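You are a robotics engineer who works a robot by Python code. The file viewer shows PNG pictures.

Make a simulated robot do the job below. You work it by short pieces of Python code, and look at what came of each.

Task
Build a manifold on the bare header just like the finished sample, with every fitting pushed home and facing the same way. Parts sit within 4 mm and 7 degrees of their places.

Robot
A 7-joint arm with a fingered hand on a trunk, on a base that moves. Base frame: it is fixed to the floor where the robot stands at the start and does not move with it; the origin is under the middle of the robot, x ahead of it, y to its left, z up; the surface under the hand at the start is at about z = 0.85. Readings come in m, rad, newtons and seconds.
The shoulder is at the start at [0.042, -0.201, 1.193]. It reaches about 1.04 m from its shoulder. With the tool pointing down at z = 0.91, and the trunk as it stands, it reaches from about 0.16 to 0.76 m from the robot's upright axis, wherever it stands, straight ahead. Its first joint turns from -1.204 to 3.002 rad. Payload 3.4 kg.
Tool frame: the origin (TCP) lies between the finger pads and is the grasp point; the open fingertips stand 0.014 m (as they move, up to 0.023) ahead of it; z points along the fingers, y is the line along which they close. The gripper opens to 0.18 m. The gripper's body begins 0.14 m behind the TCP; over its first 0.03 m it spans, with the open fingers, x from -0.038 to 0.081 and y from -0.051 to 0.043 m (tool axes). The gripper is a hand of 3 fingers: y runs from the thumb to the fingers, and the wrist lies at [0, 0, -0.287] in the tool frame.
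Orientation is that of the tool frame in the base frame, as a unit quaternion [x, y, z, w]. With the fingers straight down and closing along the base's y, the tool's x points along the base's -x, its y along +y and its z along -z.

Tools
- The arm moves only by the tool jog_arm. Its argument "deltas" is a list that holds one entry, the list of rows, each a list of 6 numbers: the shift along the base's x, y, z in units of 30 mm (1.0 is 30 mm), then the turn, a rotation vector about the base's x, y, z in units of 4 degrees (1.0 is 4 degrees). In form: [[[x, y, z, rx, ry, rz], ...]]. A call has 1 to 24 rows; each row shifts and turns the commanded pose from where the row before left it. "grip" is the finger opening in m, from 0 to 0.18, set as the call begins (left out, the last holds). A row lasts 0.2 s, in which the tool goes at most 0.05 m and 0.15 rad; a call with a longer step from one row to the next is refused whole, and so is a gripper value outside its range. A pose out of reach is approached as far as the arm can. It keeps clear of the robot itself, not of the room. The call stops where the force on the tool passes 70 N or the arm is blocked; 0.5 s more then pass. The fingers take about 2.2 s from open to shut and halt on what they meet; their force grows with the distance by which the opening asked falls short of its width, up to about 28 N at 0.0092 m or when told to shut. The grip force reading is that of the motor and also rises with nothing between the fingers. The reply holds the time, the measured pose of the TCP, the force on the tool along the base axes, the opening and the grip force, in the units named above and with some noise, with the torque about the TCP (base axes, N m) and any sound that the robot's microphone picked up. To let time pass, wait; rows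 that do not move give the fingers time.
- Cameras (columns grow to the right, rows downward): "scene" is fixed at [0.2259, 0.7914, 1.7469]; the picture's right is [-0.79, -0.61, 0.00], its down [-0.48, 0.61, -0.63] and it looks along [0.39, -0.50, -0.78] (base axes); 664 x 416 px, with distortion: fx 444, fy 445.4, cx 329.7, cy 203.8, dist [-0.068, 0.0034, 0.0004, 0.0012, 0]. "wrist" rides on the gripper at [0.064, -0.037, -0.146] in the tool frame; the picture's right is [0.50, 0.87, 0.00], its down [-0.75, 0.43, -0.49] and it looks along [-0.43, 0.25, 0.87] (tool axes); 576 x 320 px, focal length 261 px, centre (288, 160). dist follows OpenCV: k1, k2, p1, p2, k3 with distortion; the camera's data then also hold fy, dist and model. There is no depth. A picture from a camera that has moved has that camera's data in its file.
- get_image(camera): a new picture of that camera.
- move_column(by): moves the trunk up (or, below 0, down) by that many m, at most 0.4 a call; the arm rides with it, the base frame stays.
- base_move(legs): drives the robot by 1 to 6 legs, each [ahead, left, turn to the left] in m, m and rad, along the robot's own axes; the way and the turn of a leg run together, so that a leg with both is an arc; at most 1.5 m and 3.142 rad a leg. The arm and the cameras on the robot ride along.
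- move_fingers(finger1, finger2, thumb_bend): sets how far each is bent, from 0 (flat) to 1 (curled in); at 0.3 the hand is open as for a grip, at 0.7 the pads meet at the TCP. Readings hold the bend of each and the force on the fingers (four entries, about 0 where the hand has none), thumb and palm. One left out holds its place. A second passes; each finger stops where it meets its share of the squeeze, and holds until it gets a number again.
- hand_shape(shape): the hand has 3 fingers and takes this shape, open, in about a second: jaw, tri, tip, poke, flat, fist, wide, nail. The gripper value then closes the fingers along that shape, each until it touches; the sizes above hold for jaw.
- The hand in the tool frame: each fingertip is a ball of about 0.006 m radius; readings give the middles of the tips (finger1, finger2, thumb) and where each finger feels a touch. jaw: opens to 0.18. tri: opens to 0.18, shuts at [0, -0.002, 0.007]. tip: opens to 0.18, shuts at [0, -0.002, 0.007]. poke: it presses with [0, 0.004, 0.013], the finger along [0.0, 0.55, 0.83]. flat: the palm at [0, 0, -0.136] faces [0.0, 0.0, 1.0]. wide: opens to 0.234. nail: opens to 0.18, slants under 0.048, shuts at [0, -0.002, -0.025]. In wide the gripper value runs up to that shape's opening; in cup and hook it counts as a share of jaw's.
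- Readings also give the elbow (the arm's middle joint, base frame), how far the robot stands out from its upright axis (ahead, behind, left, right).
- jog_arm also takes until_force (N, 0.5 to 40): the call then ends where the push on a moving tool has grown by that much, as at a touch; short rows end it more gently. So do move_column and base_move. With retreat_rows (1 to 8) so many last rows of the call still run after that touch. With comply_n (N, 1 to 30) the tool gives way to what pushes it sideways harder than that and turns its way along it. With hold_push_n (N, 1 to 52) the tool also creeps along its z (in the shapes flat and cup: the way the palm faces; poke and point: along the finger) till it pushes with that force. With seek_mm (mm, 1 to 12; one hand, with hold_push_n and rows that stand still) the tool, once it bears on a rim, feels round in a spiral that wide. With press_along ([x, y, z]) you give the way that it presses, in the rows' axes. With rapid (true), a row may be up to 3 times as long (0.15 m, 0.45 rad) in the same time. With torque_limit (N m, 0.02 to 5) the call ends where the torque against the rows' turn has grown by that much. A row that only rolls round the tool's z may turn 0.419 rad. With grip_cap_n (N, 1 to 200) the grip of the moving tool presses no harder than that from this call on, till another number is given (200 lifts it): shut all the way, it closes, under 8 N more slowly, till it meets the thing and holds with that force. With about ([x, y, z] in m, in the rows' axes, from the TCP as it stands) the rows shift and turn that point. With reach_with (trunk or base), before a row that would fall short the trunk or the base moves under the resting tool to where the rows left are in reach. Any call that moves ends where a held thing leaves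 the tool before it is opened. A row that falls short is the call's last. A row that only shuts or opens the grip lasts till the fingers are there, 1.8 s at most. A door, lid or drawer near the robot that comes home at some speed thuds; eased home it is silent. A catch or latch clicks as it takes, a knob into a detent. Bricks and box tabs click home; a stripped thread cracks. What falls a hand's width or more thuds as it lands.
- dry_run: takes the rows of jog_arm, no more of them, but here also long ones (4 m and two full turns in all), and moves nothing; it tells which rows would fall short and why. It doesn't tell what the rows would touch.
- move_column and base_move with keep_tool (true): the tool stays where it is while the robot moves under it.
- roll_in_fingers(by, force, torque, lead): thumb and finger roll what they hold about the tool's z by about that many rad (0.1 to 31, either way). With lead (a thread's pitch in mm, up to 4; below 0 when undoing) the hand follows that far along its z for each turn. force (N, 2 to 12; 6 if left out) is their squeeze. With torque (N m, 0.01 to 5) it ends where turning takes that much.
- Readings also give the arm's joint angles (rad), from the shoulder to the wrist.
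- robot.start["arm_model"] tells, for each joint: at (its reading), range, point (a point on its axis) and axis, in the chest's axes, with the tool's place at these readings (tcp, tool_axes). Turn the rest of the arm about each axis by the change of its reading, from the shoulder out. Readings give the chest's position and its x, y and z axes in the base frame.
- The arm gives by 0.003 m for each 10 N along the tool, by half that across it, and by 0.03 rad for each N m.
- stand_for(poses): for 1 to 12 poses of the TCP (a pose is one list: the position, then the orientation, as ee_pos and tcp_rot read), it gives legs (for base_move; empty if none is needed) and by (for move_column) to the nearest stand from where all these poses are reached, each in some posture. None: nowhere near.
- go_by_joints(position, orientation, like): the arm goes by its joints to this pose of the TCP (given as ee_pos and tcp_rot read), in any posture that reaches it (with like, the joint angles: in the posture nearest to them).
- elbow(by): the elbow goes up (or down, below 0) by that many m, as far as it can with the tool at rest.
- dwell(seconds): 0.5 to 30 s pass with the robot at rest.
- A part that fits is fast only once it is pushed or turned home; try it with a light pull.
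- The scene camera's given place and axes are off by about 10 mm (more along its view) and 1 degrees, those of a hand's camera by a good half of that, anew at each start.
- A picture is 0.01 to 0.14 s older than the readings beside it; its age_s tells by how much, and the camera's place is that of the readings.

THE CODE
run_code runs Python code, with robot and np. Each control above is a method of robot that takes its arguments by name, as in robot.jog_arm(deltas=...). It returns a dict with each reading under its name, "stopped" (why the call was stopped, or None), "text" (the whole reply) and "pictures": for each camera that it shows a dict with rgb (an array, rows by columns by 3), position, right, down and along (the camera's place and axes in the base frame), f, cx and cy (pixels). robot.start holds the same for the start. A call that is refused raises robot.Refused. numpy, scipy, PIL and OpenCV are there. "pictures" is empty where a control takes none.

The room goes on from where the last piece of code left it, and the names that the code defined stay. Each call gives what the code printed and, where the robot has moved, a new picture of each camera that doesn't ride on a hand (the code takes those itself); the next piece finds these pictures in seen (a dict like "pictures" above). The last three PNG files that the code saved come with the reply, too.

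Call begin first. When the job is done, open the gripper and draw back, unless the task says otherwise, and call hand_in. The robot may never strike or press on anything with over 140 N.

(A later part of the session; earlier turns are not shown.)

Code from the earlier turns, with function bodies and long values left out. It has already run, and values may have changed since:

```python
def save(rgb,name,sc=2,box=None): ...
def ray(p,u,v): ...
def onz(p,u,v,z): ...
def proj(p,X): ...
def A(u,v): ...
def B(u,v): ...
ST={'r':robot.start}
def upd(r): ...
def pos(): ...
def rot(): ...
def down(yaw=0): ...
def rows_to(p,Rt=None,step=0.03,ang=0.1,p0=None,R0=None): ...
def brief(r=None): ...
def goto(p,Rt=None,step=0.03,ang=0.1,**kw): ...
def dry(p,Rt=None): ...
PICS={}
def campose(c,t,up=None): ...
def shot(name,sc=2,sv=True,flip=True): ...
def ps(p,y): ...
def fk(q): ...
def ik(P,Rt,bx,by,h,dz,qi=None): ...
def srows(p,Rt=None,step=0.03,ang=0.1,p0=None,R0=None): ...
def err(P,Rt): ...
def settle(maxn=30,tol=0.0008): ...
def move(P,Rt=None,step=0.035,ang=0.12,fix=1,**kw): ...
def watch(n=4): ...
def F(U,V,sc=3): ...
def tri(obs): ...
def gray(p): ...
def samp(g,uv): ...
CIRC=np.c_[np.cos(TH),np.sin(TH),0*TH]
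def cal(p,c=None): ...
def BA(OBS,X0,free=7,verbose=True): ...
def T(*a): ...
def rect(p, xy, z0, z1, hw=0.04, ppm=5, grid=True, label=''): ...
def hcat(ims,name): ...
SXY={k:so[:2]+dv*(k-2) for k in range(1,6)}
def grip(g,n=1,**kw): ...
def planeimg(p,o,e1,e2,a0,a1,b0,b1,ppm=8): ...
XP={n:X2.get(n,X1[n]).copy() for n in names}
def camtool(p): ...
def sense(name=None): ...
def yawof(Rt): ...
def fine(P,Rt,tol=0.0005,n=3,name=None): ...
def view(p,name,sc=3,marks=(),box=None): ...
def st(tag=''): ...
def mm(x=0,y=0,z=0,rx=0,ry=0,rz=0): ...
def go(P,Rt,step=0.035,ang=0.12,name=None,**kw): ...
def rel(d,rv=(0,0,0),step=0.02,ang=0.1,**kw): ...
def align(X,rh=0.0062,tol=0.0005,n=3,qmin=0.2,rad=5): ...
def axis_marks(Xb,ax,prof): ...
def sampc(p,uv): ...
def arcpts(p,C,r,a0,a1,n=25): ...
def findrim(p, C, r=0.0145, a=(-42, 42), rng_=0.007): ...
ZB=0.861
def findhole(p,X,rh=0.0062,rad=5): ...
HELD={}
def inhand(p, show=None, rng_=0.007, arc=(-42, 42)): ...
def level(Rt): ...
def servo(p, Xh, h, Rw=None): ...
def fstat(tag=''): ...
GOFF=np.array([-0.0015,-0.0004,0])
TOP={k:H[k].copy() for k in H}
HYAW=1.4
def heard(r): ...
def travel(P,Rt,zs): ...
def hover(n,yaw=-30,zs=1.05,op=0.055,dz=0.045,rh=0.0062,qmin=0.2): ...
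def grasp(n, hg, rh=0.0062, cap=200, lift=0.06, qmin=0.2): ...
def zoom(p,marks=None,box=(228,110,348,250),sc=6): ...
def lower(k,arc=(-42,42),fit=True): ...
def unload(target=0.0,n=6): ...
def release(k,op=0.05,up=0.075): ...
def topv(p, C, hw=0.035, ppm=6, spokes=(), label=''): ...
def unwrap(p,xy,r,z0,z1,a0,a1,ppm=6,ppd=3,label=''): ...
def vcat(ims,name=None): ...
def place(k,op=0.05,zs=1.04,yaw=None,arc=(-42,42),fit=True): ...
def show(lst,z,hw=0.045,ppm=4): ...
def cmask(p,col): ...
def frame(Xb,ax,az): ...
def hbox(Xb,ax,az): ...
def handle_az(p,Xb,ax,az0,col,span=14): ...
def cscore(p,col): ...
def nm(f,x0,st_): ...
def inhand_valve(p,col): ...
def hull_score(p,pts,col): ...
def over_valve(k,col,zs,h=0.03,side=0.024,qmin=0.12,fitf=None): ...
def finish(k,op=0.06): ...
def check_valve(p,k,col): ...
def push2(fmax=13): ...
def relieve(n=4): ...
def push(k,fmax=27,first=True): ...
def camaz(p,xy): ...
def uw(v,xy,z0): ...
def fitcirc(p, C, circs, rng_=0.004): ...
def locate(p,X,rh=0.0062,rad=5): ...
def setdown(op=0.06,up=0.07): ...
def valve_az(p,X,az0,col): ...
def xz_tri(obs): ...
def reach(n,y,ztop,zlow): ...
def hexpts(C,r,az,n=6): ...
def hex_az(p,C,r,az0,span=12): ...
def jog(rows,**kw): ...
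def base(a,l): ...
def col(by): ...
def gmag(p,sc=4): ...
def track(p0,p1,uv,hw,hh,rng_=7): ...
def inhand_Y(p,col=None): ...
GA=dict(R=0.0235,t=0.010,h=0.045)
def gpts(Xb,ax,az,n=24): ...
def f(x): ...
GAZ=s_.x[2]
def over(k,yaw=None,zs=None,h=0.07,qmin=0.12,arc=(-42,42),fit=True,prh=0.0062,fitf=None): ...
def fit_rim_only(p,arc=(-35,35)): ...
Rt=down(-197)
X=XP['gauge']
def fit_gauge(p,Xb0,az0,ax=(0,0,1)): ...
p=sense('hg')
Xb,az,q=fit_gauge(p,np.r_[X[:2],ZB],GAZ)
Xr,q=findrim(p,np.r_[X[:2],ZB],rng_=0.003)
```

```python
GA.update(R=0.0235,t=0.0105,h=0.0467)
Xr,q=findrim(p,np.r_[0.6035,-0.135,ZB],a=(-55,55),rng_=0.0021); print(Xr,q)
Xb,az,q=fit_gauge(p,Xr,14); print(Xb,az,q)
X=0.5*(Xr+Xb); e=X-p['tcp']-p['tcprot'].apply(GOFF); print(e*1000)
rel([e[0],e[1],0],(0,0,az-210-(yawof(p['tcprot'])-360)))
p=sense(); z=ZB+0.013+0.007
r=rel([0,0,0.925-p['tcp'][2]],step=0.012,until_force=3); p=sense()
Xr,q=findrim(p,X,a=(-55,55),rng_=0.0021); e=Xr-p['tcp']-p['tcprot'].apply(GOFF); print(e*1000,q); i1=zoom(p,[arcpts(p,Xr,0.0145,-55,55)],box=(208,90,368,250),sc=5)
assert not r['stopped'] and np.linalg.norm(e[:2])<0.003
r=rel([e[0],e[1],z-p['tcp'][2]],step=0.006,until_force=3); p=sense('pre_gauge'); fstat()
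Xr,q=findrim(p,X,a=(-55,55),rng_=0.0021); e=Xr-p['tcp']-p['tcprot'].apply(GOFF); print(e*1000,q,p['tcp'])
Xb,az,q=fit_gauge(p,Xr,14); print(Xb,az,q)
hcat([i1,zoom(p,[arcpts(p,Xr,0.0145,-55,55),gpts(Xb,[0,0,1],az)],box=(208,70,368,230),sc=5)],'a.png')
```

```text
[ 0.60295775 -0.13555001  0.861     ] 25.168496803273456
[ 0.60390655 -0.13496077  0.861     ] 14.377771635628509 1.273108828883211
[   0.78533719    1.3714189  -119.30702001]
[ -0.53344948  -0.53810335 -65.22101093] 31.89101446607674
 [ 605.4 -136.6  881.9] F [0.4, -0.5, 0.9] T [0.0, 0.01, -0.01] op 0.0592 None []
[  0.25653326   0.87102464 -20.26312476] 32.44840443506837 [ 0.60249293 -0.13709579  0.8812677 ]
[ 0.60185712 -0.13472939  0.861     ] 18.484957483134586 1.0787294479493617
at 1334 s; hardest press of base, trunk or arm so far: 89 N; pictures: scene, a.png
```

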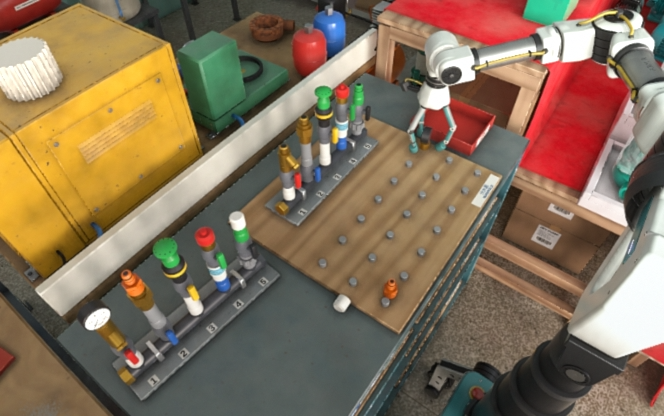

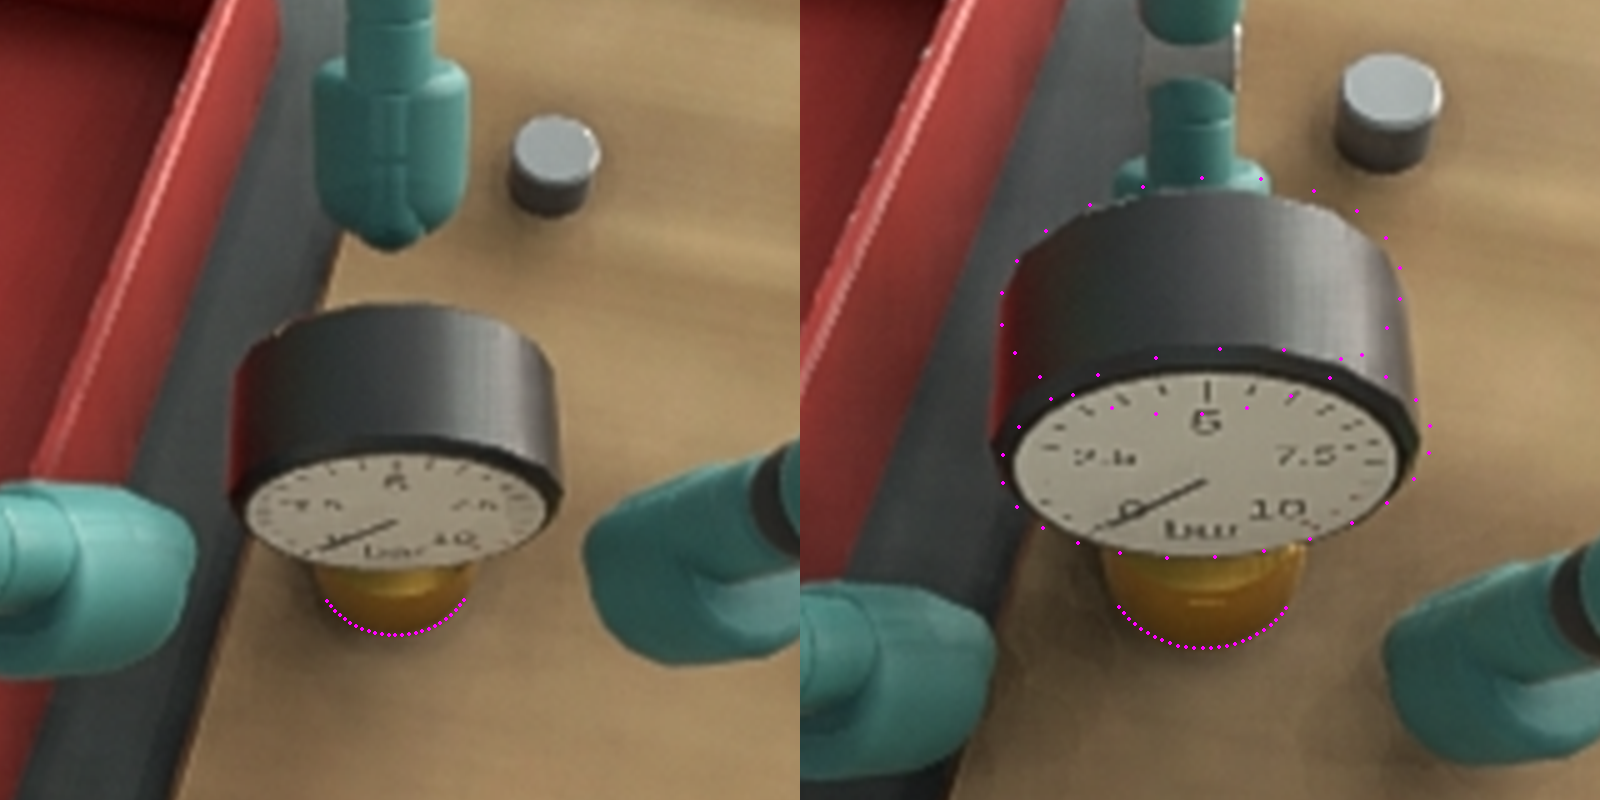

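```python
DI=dict(R=0.0215,t=0.0108,h=0.0467)
def dial(Xb,ax,az,dr=0,n=40):
    a=np.linspace(0,2*np.pi,n,endpoint=False); Rr=DI['R']+dr
    return Xb+np.c_[DI['t']+0*a,Rr*np.cos(a),DI['h']+Rr*np.sin(a)]@frame(Xb,ax,az).T
def dial_score(p,Xb,ax,az):
    uv=proj(p,dial(Xb,ax,az)); tg=np.roll(uv,-1,0)-np.roll(uv,1,0); n=np.c_[tg[:,1],-tg[:,0]]; n/=np.linalg.norm(n,axis=1)[:,None]
    n*=np.sign(((uv-uv.mean(0))*n).sum(1))[:,None]
    d=sampc(p,uv-n*0.9)[:,2]-sampc(p,uv+n*0.9)[:,2]; return np.mean(np.sign(d)*np.sqrt(np.abs(d)))
def f(x):
    DI.update(R=x[0]/1000,t=x[1]/1000,h=x[2]/1000); return -dial_score(p,Xr+[0,x[4]/1000,0],[0,0,1],x[3])
b=min((nm(f,[r_,10.5,h_,14,0],[.5,.5,.7,2,.5]) for r_ in(21,22) for h_ in(45,47)),key=lambda s:s.fun); print(b.x,b.fun); f(b.x); GAZ=b.x[3]
i1=zoom(p,[dial(Xr,[0,0,1],GAZ)],box=(208,70,368,230),sc=5)
zt=(p['tcp'][2]+pos()[2]+2*z)/4; yaw0=yawof(p['tcprot'])
r=grip(0.0,1,grip_cap_n=6); r=upd(robot.dwell(seconds=1.5)); print(r['opening'],r['finger forces'],r.get('touch'),r['mean force'])
hcat([i1,zoom(sense(),[],box=(208,70,368,230),sc=5)],'a.png')
```

```text
[21.19723317 10.85901294 44.52357807 14.91875429 -0.0816768 ] -8.335424423217773
0.0232 [5.4, 5.5, 0.1, 0.0, 6.4, 0.1] [[0.0112, 0.0067, 0.007], [-0.015, 0.0098, 0.0068], [-0.0002, -0.013, 0.0068]] [0.16, 0.18, 0.18]
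at 1338 s; hardest press of base, trunk or arm so far: 89 N; pictures: scene, a.png
```

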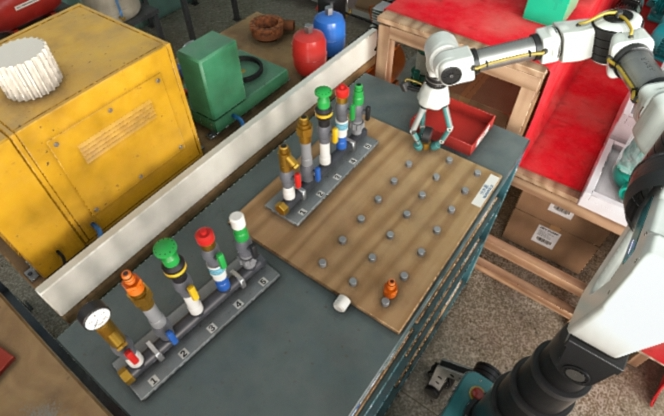

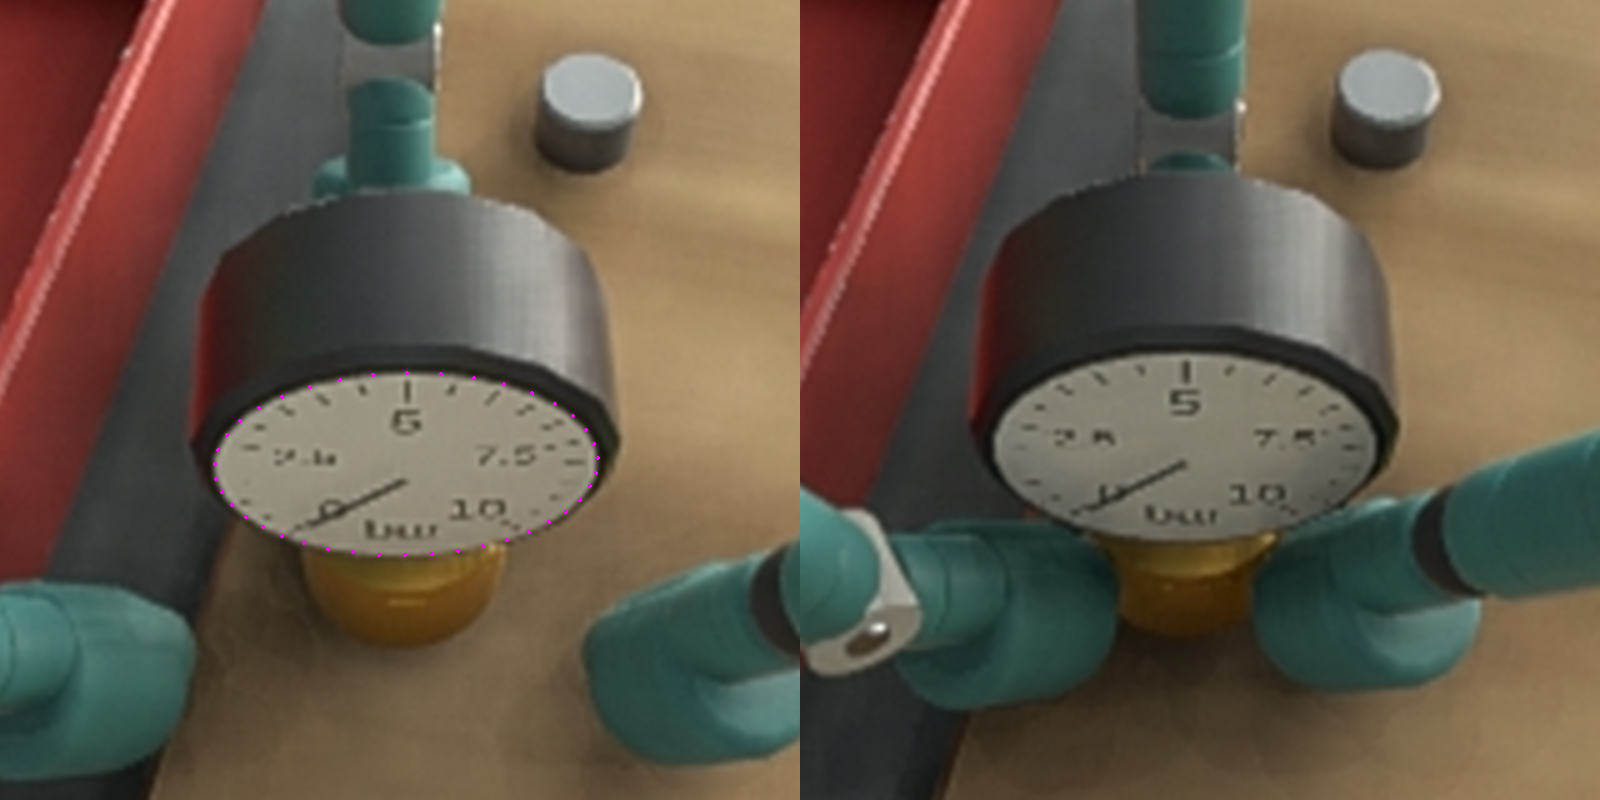

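```python
r=grip(0.0,1,grip_cap_n=20); r=upd(robot.dwell(seconds=1.0)); print(r['opening'],r['finger forces'],r.get('touch'),r['mean force'])
HELD.clear(); HELD.update(n='gauge',L=0.0445,hole=False,b=np.r_[GOFF[:2],zt-ZB],t=np.r_[GOFF[:2],zt-ZB-0.0445],daz=(GAZ-yaw0)%360)
rel([0,0,0.02],step=0.006); rel([0,0,0.06]); fstat('lifted')
def inhand_gauge(p,col=None):
    Rt=p['tcprot']; P=p['tcp']
    Xb,q2=findrim(p,P+Rt.apply(HELD['b']),0.0145,(-38,38),0.0028); HELD['b']=Rt.inv().apply(Xb-P)
    Xt0=P+Rt.apply(HELD['t']); az0=yawof(Rt)+HELD['daz']
    def pose(x):
        a=Xt0+np.r_[x[:2]/1000,0]-Xb; return a/np.linalg.norm(a)
    b=min((nm(lambda x:-dial_score(p,Xb,pose(x),x[2]),[u,v,az0],[.7,.7,1.5]) for u in(-2,0,2) for v in(-2,0,2)),key=lambda s:s.fun)
    ax=pose(b.x); Xt=Xb+ax*HELD['L']; HELD['t']=Rt.inv().apply(Xt-P); HELD['daz']=(b.x[2]-yawof(Rt))%360
    HELD['marks']=[dial(Xb,ax,b.x[2]),arcpts(p,Xb,0.0145,-38,38)]
    print(' inhand t',(HELD['t']*1000).round(1),'b',(HELD['b']*1000).round(1),'world tilt',np.degrees(ax[:2]).round(1),'az %.1f daz %.1f'%(b.x[2]%360,HELD['daz']),'q %.0f %.2f'%(q2,-b.fun))
    return Xt,Xb,ax
p=sense(); inhand_gauge(p); i1=zoom(p,box=(208,70,368,230),sc=5)
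p=go([0.58,-0.05,1.04],down(-120)); p=go([0.60,0.2,1.14],down(-29)); inhand_gauge(p)
print(dry([0.762,0.27,1.165],down(-29)).split('\n')[0],ST['r']['chest position'])
hcat([i1,zoom(p,box=(208,70,368,230),sc=5)],'a.png')
```

```text
0.0237 [18.4, 18.2, 0.0, 0.1, 19.2, 0.1] [[0.0113, 0.0071, 0.0068], [-0.0156, 0.0093, 0.0063], [0.0001, -0.011, 0.0053]] [0.04, 0.11, -0.03]
lifted [ 605.9 -136.4  961.1] F [-0.9, -0.2, -1.9] T [0.01, 0.0, -0.03] op 0.0238 None []
 inhand t [ -2.4   0.7 -24.2] b [-2.1  2.6 20.3] world tilt [0.1 2.6] az 16.4 daz 212.4 q 70 2.98
 inhand t [ -2.1   2.4 -24.2] b [-1.9  2.5 20.3] world tilt [ 0.3 -0.1] az 182.3 daz 211.5 q 40 9.45
every row is in reach [0.0633, 0.2579, 1.2732]
at 1353 s; hardest press of base, trunk or arm so far: 89 N; pictures: scene, a.png
```

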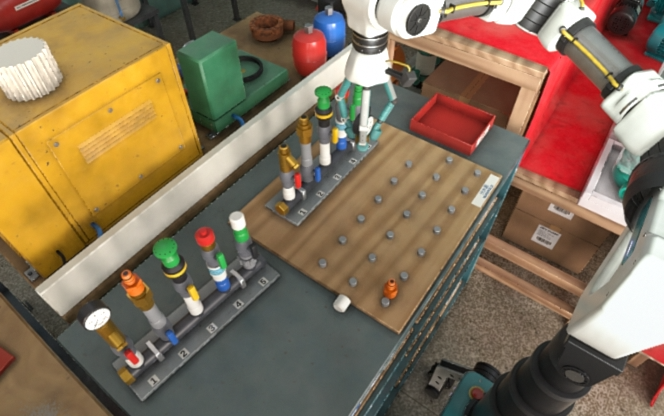

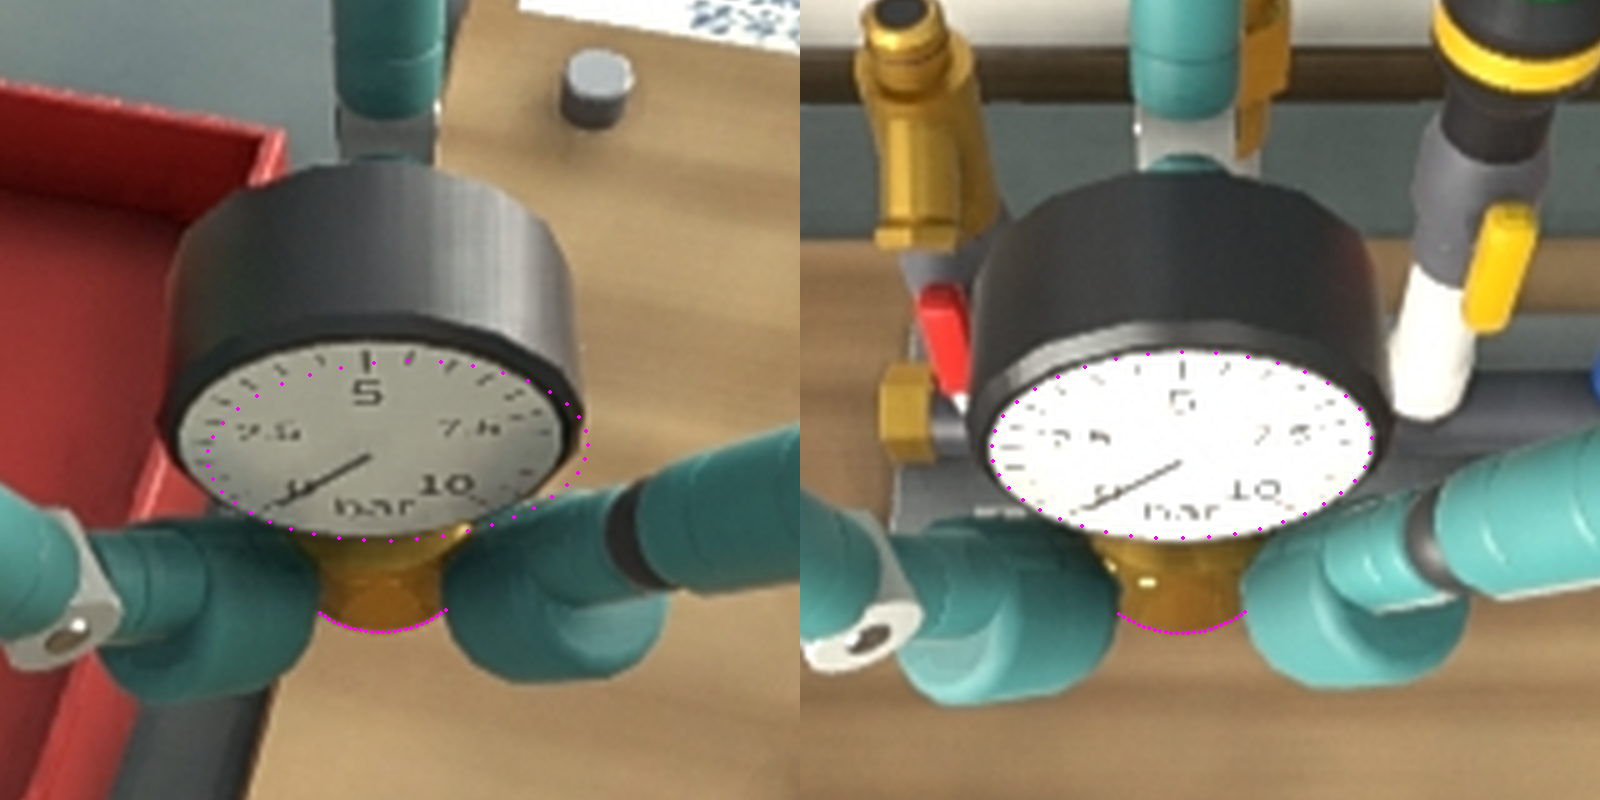

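```python
GA.update(R=0.0232,t=0.0106,h=0.0445)
ims=[]
for v in ('s1','s2'):
    ps_=cal(PICS[v]); Xb0=np.r_[SXY[1],0.8915+0.152]
    def f(x):
        d=Xb0[:2]-ps_['position'][:2]; d/=np.linalg.norm(d); Xb=Xb0+np.r_[d[1]*x[0],-d[0]*x[0],x[1]]/1000
        f.Xb=Xb; return -dial_score(ps_,Xb,[0,0,1],x[2])-10*hull_score(ps_,gpts(Xb,[0,0,1],x[2]),None)
    b=min((nm(f,[0,h_,a_],[.7,.7,3]) for h_ in(0,2) for a_ in(166,176,186)),key=lambda s:s.fun); f(b.x); print(v,b.x,b.fun)
    c=proj(ps_,f.Xb+[0,0,0.04])[0]; U,V=576-c[0],320-c[1]; ims.append(view(ps_,None,8,[gpts(f.Xb,[0,0,1],b.x[2])],(U-35,V-35,U+35,V+35)))
p=go([0.66,0.272,1.16],down(180+HYAW-HELD['daz']))
p=over(1,yaw=180+HYAW-HELD['daz'],zs=1.16,fitf=inhand_gauge); print(ST['r']['joint angles'])
hcat(ims+[zoom(p,box=(218,70,358,280),sc=5)],'a.png')
```

```text
s1 [ -0.55016418   2.04285236 178.31745917] -17.944484690235473
s2 [8.83341177e-02 2.73703200e+00 1.76903250e+02] -18.291271043419865
 inhand t [ -2.2   2.4 -24.2] b [-2.   2.4 20.3] world tilt [ 0.1 -0. ] az 181.6 daz 211.6 q 31 9.39
 port [-1.  1.  0.] q 0.81 rel [ -0.2   0.5 -68.4]
 inhand t [ -2.2   2.4 -24.2] b [-2.   2.4 20.3] world tilt [0.2 0. ] az 181.4 daz 211.5 q 30 9.39
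 port [-0.1 -0.2  0. ] q 0.82 rel [  0.6  -0.1 -70.8]
[1.836, 0.035, -1.442, 0.866, 1.66, -1.824, -0.192]
at 1357 s; hardest press of base, trunk or arm so far: 89 N; pictures: scene, a.png
```

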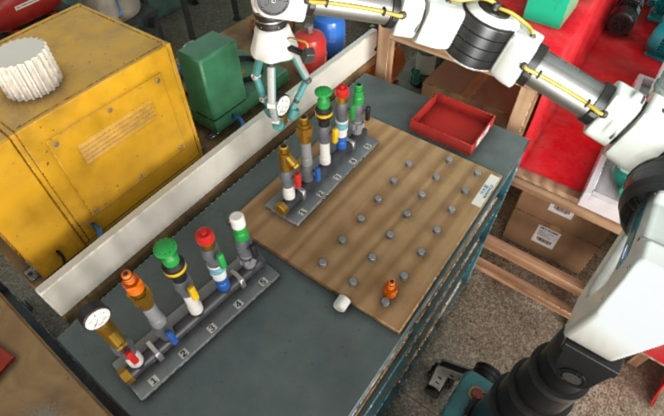

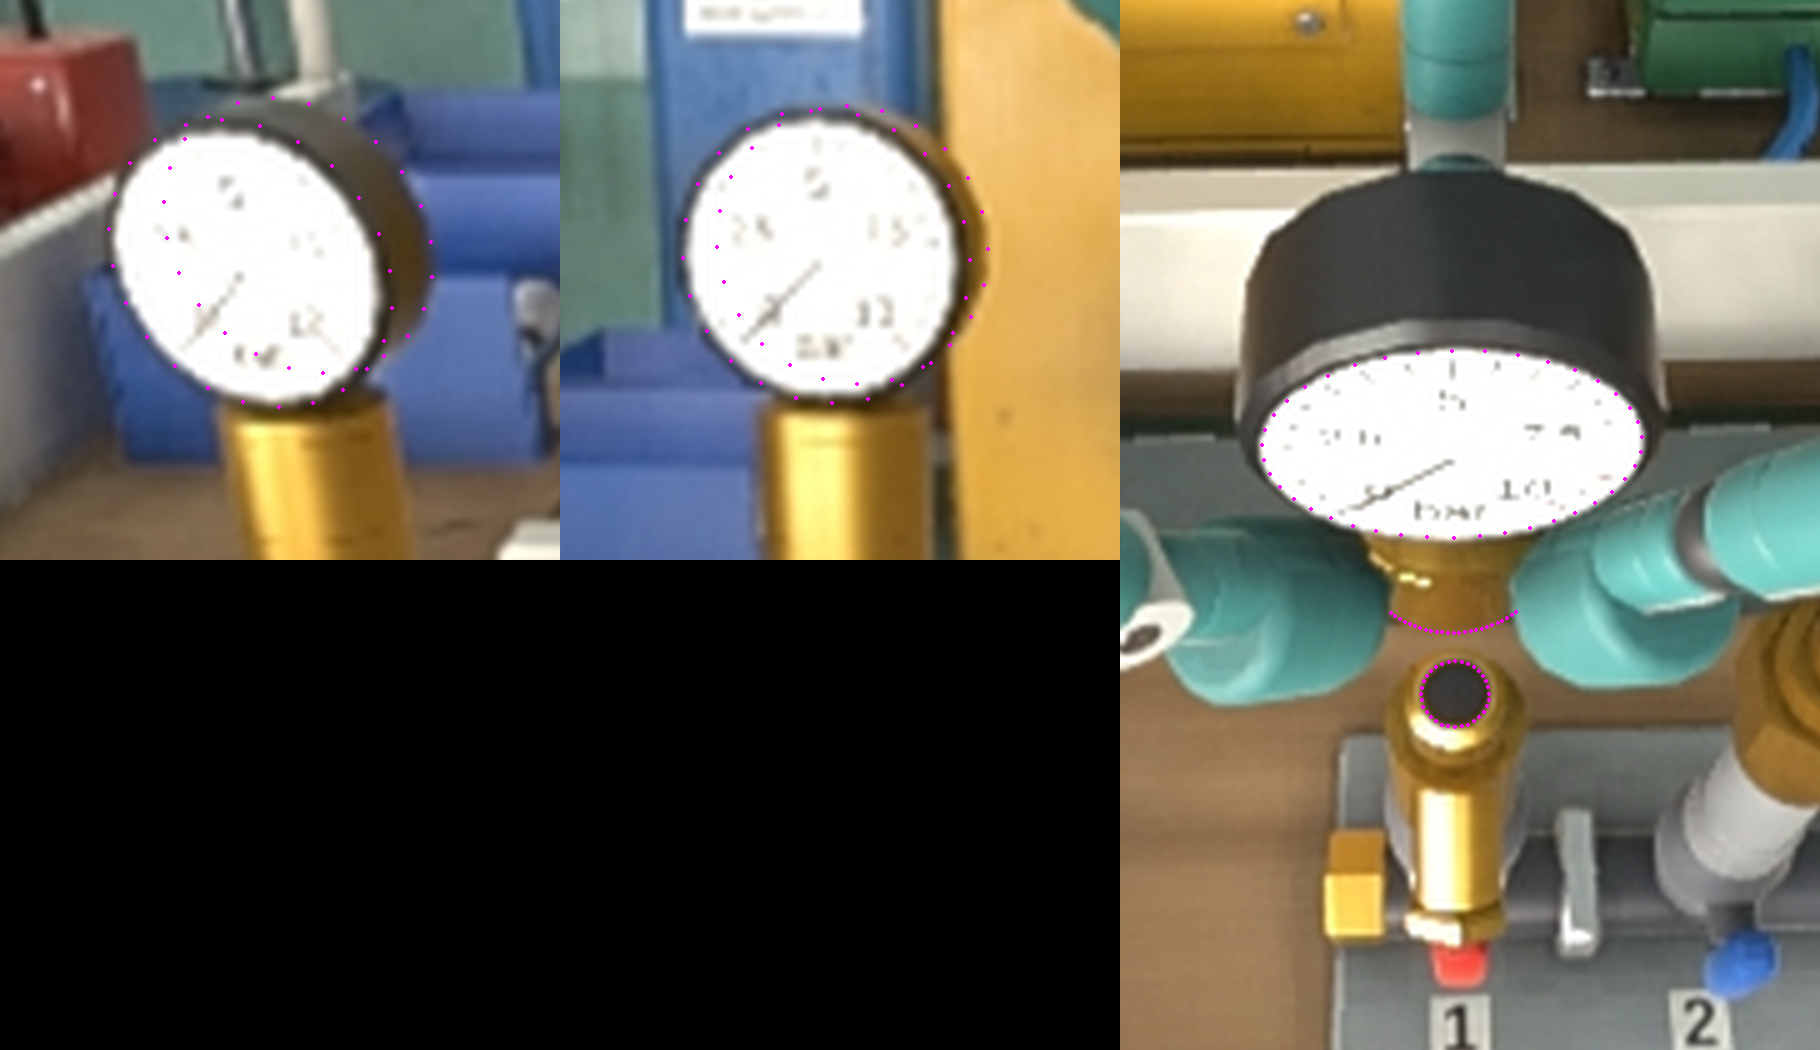

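```python
p=finish(1,op=0.065); rel([0,0,0.015]); p=sense('done_g'); zoom(p,[],box=(188,120,388,300),sc=5).save('a.png')
```

```text
near [ 1.1 -0.7 -4.1]
  d 7.6 F [-0.02, 0.32, -1.19] []
  d 7.7 F [-0.08  0.35 -1.25] []
  d 11.9 F [ 0.44  0.09 -1.29] []
  d 11.9 F [ 0.36  0.5  -0.7 ] []
  d 13.3 F [ 0.25  0.64 -0.64] []
  d 13.7 F [ 0.69 -0.01  2.62] []
  d 13.8 F [1.04 0.24 5.98] ['heard: snap']
  d 14.5 F [-0.51  0.57  9.14] []
 pull [0.18, -0.2, -3.2] rise 0.3 []
at 1382 s; hardest press of base, trunk or arm so far: 89 N; pictures: scene, a.png
```

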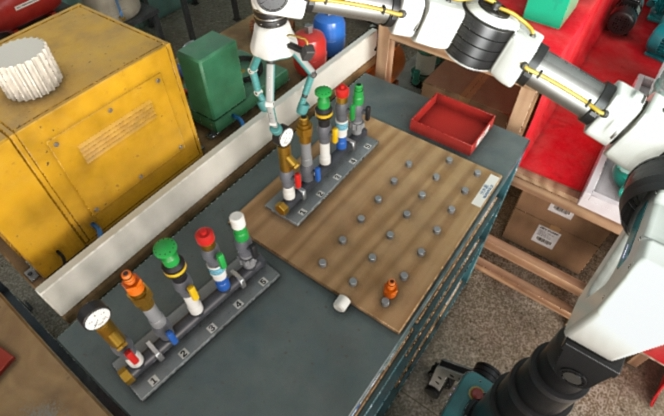

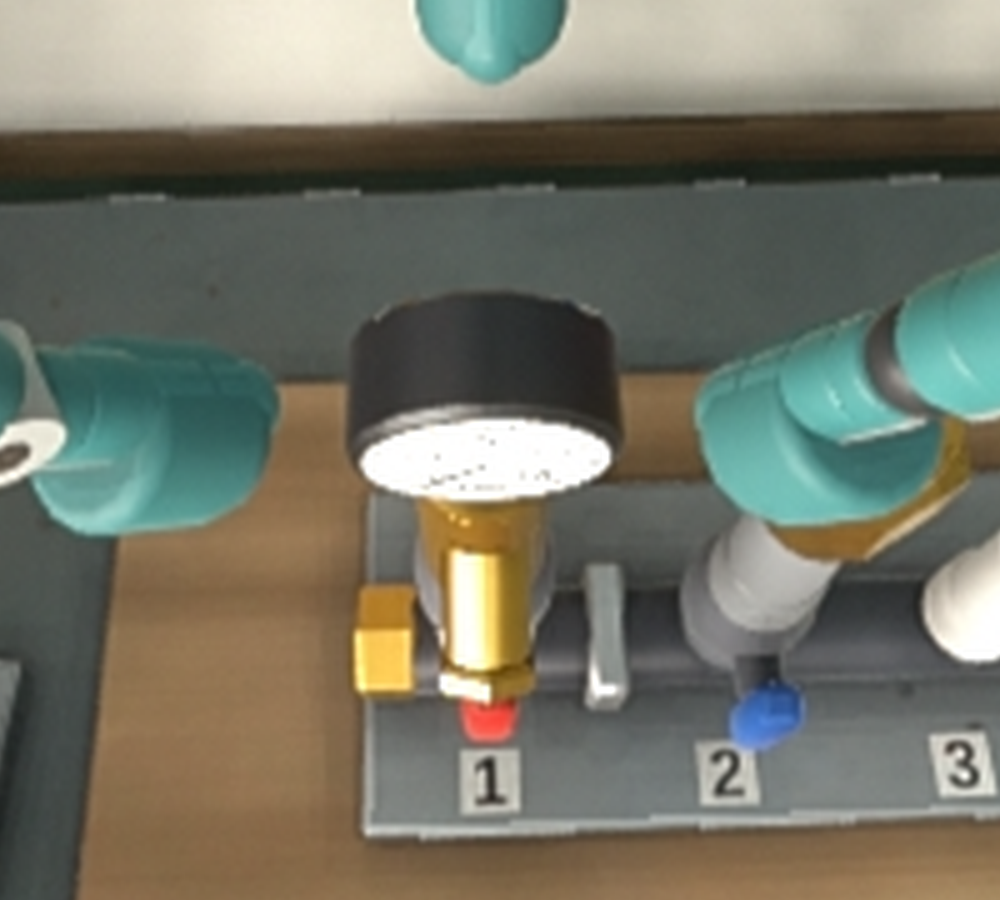

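```python
p=go([0.62,0.28,1.16],down(-15)); grip(0.046)
XP['orange'][2]=ZB+0.0485
reach('orange',3,1.0,0.89)
Xn=hover('orange',yaw=3,zs=1.0,op=0.046,rh=0.0042)
p=sense('hor'); az,q=hex_az(p,np.r_[Xn[:2],ZB+0.0265],0.0165,3); print(az,q,findhole.r,ST['r']['joint angles'])
hcat([view(p,None,5,[hexpts(np.r_[Xn[:2],ZB+0.0265],0.0165,az),Xn+CIRC*0.0045],(188,110,388,290)),topv(p,np.r_[Xn[:2],ZB+0.0265],hw=0.025,ppm=14,spokes=np.arange(0,360,60)+az)],'a.png')
```

```text
orange every row is in reach
 align [ 2.  -0.5] q 0.94
 align [-0.7  0.3] q 0.90
 align [0.2 0.8] q 0.93
orange moved by [1.1 1.9 0. ]
-6.0 3.6947277 0.00414758589207998 [1.682, 0.337, -1.663, 2.271, 1.587, -1.473, 0.307]
at 1393 s; hardest press of base, trunk or arm so far: 89 N; pictures: scene, a.png
```

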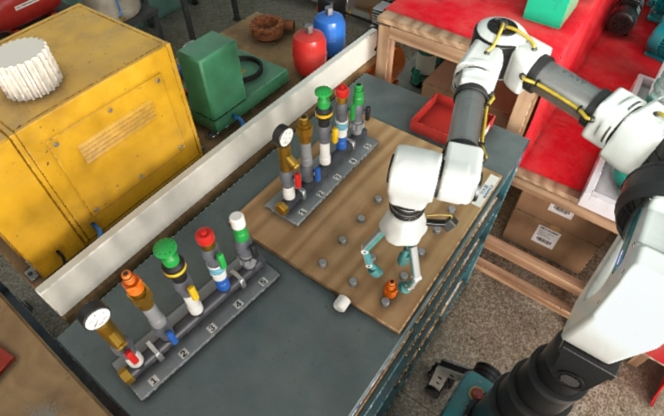

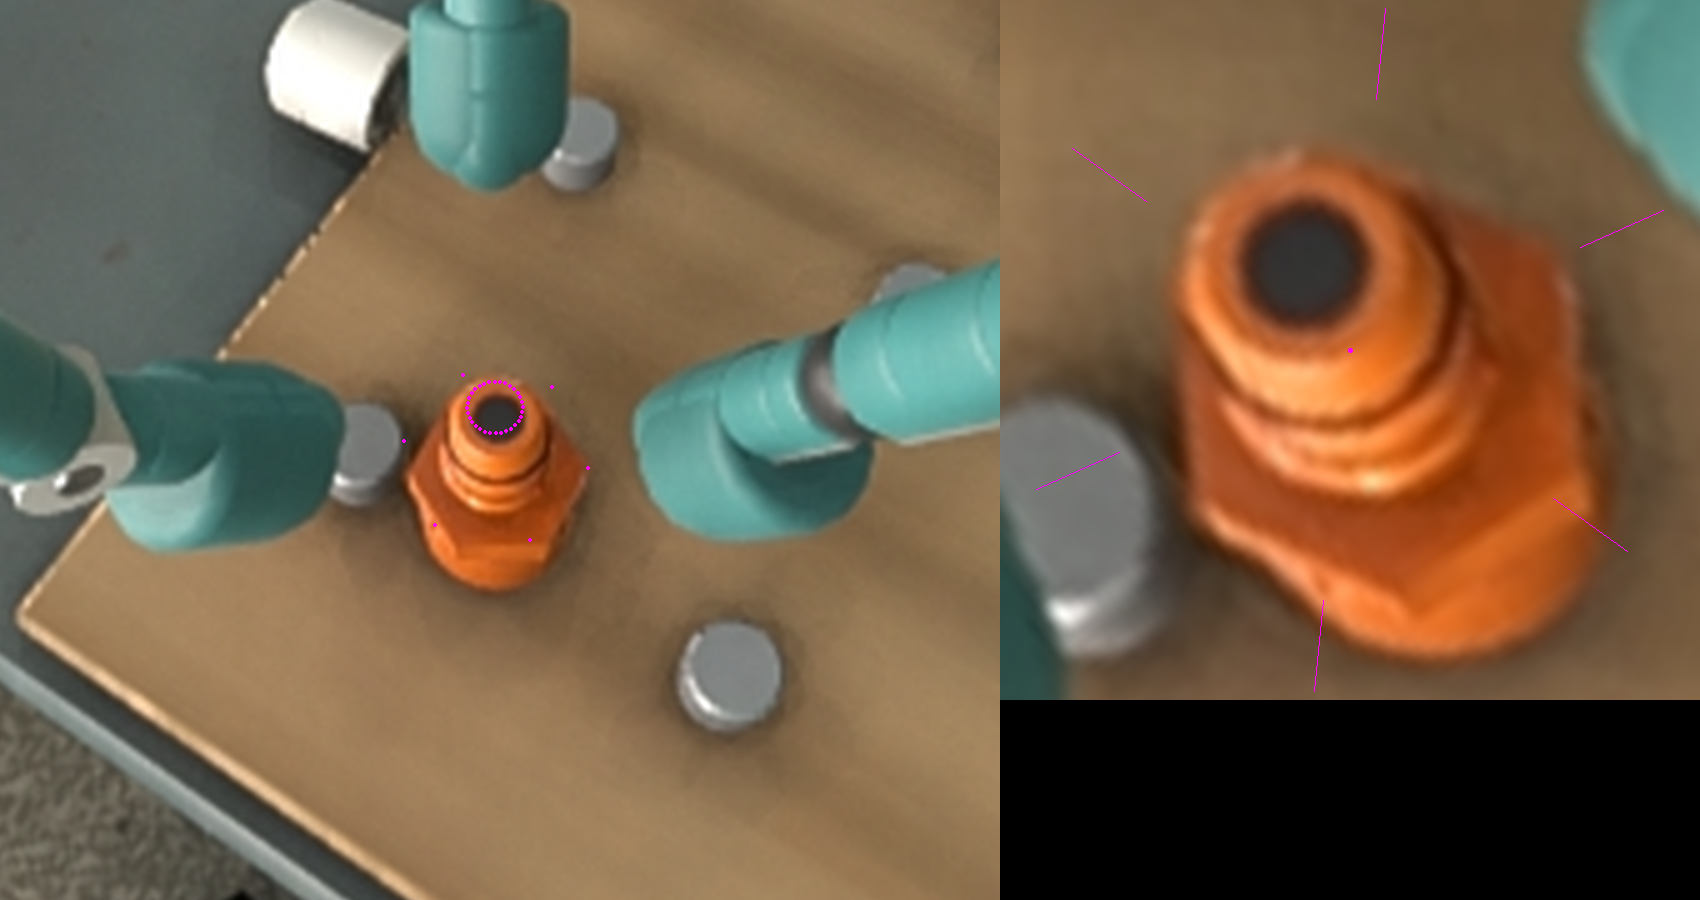

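```python
Xn,q=locate(p,Xn,0.0042); Xr,q2=findrim(p,np.r_[Xn[:2],ZB],a=(-55,55),rng_=0.004); print(Xn,Xr,q,q2)
def hexfit(p,C0,r,az0):
    def sc(x):
        t=[]
        for dr in (-0.0006,0.0006):
            V=hexpts(C0+np.r_[x[:2]/1000,0],r+dr,x[2]); t.append(sampc(p,proj(p,np.concatenate([V[i]+(V[i+1]-V[i])*np.linspace(.05,.95,10)[:,None] for i in range(6)]))))
        return -np.sqrt(np.linalg.norm(t[0]-t[1],axis=1)).mean()
    b=min((nm(sc,[u,v,az0],[.7,.7,2]) for u in(-2,0,2) for v in(-2,0,2)),key=lambda s:s.fun); return C0+np.r_[b.x[:2]/1000,0],b.x[2],-b.fun
C,az,q=hexfit(p,np.r_[Xn[:2],ZB+0.0265],0.0163,3); print(C,az,q)
view(p,'a',9,[hexpts(C,0.0163,az),Xn+CIRC*0.0042,arcpts(p,Xr,0.0145,-55,55)],(248,165,328,245))
```

```text
[0.42483421 0.32531246 0.9095    ] [0.42439651 0.32544079 0.861     ] 0.8956243577307816 40.05891485783741
[0.42213989 0.32439056 0.8875    ] -0.1415852499844008 5.284537315368652
at 1393 s; hardest press of base, trunk or arm so far: 89 N; pictures: a.png
```

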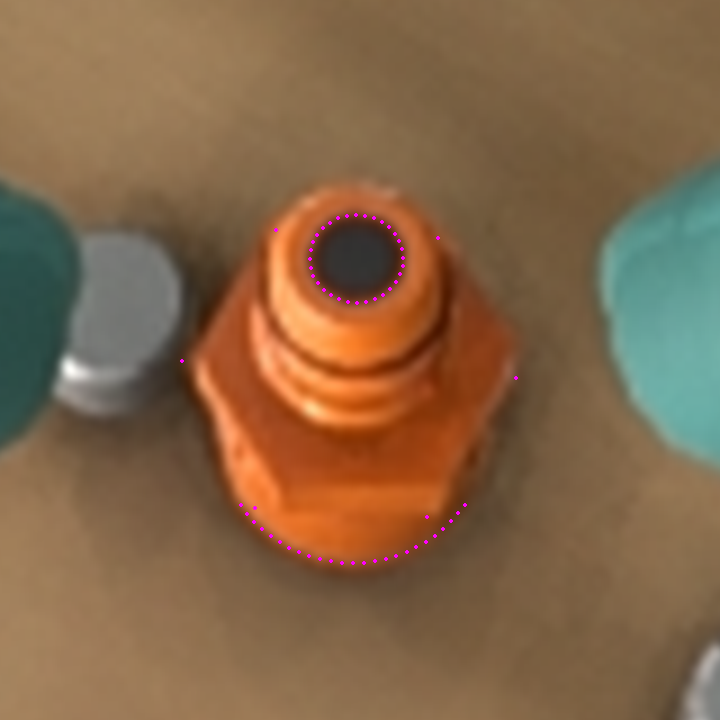

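```python
XP['orange']=Xn
p=grasp('orange',0.022,rh=0.0042); Xt,Xb,ax=inhand(p,arc=(-30,30),rng_=0.003); print(yawof(p['tcprot']))
hcat([zoom(p,box=(228,110,348,250),sc=7),topv(p,Xb+ax*0.0265,hw=0.025,ppm=16,spokes=np.arange(0,360,60)+yawof(p['tcprot']))],'a.png')
```

```text
down [-0.1 -1.2 18.4] q 1.02 tcp z 0.8911 0.8906
 grip 0.0229 [17.7, 17.8, 0.0, 0.0, 18.9, 0.0] [[0.0117, 0.0082, 0.0066], [-0.014, 0.0093, 0.0069], [-0.0005, -0.0111, 0.0061]] [-0.05, -0.29, -0.1]
 lifted [423.9 326.  949.4] F [0.0, -0.2, -0.1] T [-0.03, 0.02, 0.01] op 0.0229 None []
 inhand t [ -1.8   4.  -19.4] b [-0.5  3.3 29.1] world tilt [1.6 0.9] q 0.97 43
3.025759534024637
at 1402 s; hardest press of base, trunk or arm so far: 89 N; pictures: scene, a.png
```

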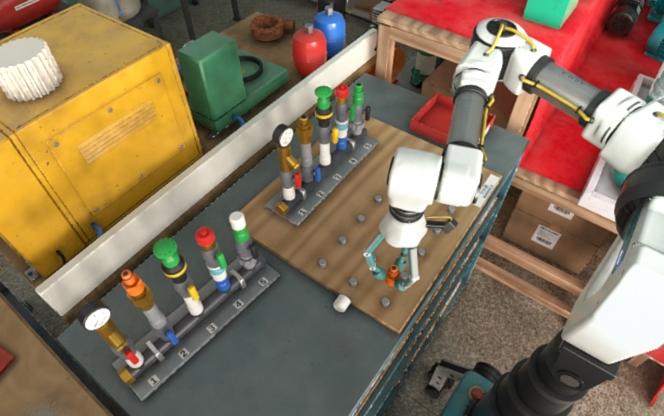

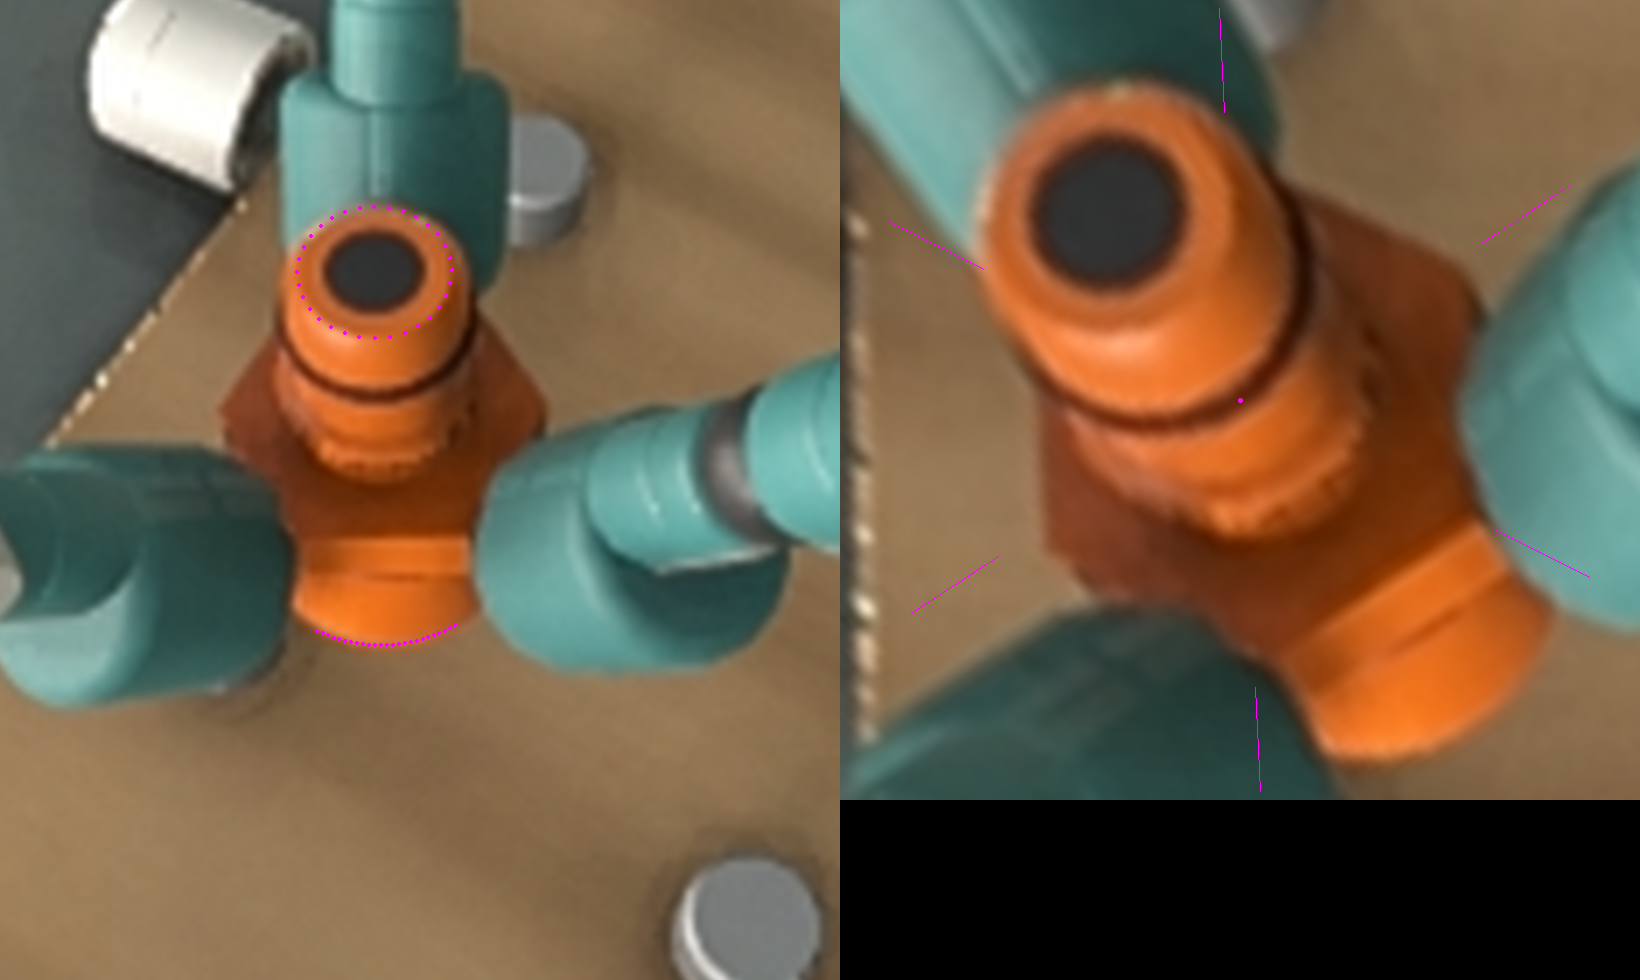

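```python
print(mm(pos()), yawof(rot()), HELD, TOP)
```

```text
[array([0.01413   , 0.01086667, 0.03164667]), 0.0, 0.0, 0.0, 0.0, 0.0] 2.9788238125198467 {'n': 'orange', 'top': np.float64(0.019364370052096014), 'L': 0.0485, 'rh': 0.0042, 't': array([-0.00175216,  0.0040118 , -0.01935794]), 'b': array([-0.00047228,  0.00325842,  0.02914372]), 'marks': [array([[0.43188932, 0.33037821, 0.96942618],
       [0.4317625 , 0.33166581, 0.96942618],
       [0.43138693, 0.33290392, 0.96942618],
       [0.43077702, 0.33404498, 0.96942618],
       [0.42995623, 0.33504512, 0.96942618],
       [0.42895609, 0.33586591, 0.96942618],
       [0.42781503, 0.33647582, 0.96942618],
       [0.42657692, 0.3368514 , 0.96942618],
       [0.42528932, 0.33697821, 0.96942618],
       [0.42400173, 0.3368514 , 0.96942618],
       [0.42276361, 0.33647582, 0.96942618],
       [0.42162256, 0.33586591, 0.96942618],
       [0.42062242, 0.33504512, 0.96942618],
       [0.41980162, 0.33404498, 0.96942618],
       [0.41919172, 0.33290392, 0.96942618],
       [0.41881614, 0.33166581, 0.96942618],
       [0.41868932, 0.33037821, 0.96942618],
       [0.41881614, 0.32909062, 0.96942618],
       [0.41919172, 0.3278525 , 0.96942618],
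       [0.41980162, 0.32671145, 0.96942618],
       [0.42062242, 0.32571131, 0.96942618],
       [0.42162256, 0.32489051, 0.96942618],
       [0.42276361, 0.32428061, 0.96942618],
       [0.42400173, 0.32390503, 0.96942618],
       [0.42528932, 0.32377821, 0.96942618],
       [0.42657692, 0.32390503, 0.96942618],
       [0.42781503, 0.32428061, 0.96942618],
       [0.42895609, 0.32489051, 0.96942618],
       [0.42995623, 0.32571131, 0.96942618],
       [0.43077702, 0.32671145, 0.96942618],
       [0.43138693, 0.3278525 , 0.96942618],
       [0.4317625 , 0.32909062, 0.96942618]]), array([[0.40950561, 0.32824085, 0.92092637],
       [0.40957991, 0.3276126 , 0.92092637],
       [0.40968155, 0.32698819, 0.92092637],
       [0.40981033, 0.3263688 , 0.92092637],
       [0.409966  , 0.32575562, 0.92092637],
       [0.41014826, 0.32514982, 0.92092637],
       [0.41035678, 0.32455254, 0.92092637],
       [0.41059116, 0.32396492, 0.92092637],
       [0.41085094, 0.32338809, 0.92092637],
       [0.41113564, 0.32282314, 0.92092637],
       [0.41144471, 0.32227114, 0.92092637],
       [0.41177756, 0.32173315, 0.92092637],
       [0.41213356, 0.32121019, 0.92092637],
       [0.41251204, 0.32070326, 0.92092637],
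       [0.41291226, 0.32021332, 0.92092637],
       [0.41333348, 0.3197413 , 0.92092637],
       [0.41377488, 0.31928811, 0.92092637],
       [0.41423564, 0.3188546 , 0.92092637],
       [0.41471486, 0.3184416 , 0.92092637],
       [0.41521164, 0.3180499 , 0.92092637],
       [0.41572504, 0.31768024, 0.92092637],
       [0.41625407, 0.31733333, 0.92092637],
       [0.41679772, 0.31700982, 0.92092637],
       [0.41735498, 0.31671033, 0.92092637],
       [0.41792476, 0.31643544, 0.92092637]])]} {1: array([0.76203944, 0.27031128, 1.1       ]), 2: array([0.76385799, 0.19633333, 1.10244388]), 3: array([0.76637654, 0.12105538, 1.13444388]), 4: array([0.76749509, 0.04537743, 1.10344388]), 5: array([ 0.76931364, -0.02960052,  1.06144388])}
at 1402 s; hardest press of base, trunk or arm so far: 89 N; pictures: none, as the robot has not moved
```

```python
print(pos().round(4))
rel([0,0,1.2-pos()[2]],step=0.03)
print(dry([0.63,0.196,1.2],down(-58.6)))
p=go([0.63,0.196,1.2],down(-58.6))
print(p['tcp'].round(4),yawof(p['tcprot']))
p=over(2,yaw=-58.6,zs=1.2,arc=(-30,30),h=0.065)
print(HELD['t']*1000,HELD['b']*1000)
view(p,'a',3,HELD['marks'])
```

```text
[0.4239 0.326  0.9494]
every row is in reach
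fingertips at the last pose, as now bent (base frame): [[0.63, 0.213, 1.195], [0.648, 0.188, 1.194], [0.618, 0.189, 1.194]]
[0.6308 0.1974 1.2002] -58.67482597693007
 inhand t [ -1.8   1.6 -19.4] b [-0.6  2.1 29.1] world tilt [ 0.2 -1.7] q 1.06 92
 port [ 0.5 -2.   0. ] q 0.79 rel [  2.3  -0.1 -66.8]
 inhand t [ -1.7   1.6 -19.4] b [-0.5  2.4 29.1] world tilt [-0.2 -0.2] q 1.06 75
 port [-0.1 -1.6  0. ] q 0.74 rel [ -0.6  -0.1 -64.8]
[ -1.68991911   1.57210774 -19.36816911] [-0.51249609  2.36077175 29.13315775]
at 1416 s; hardest press of base, trunk or arm so far: 89 N; pictures: scene, a.png
```

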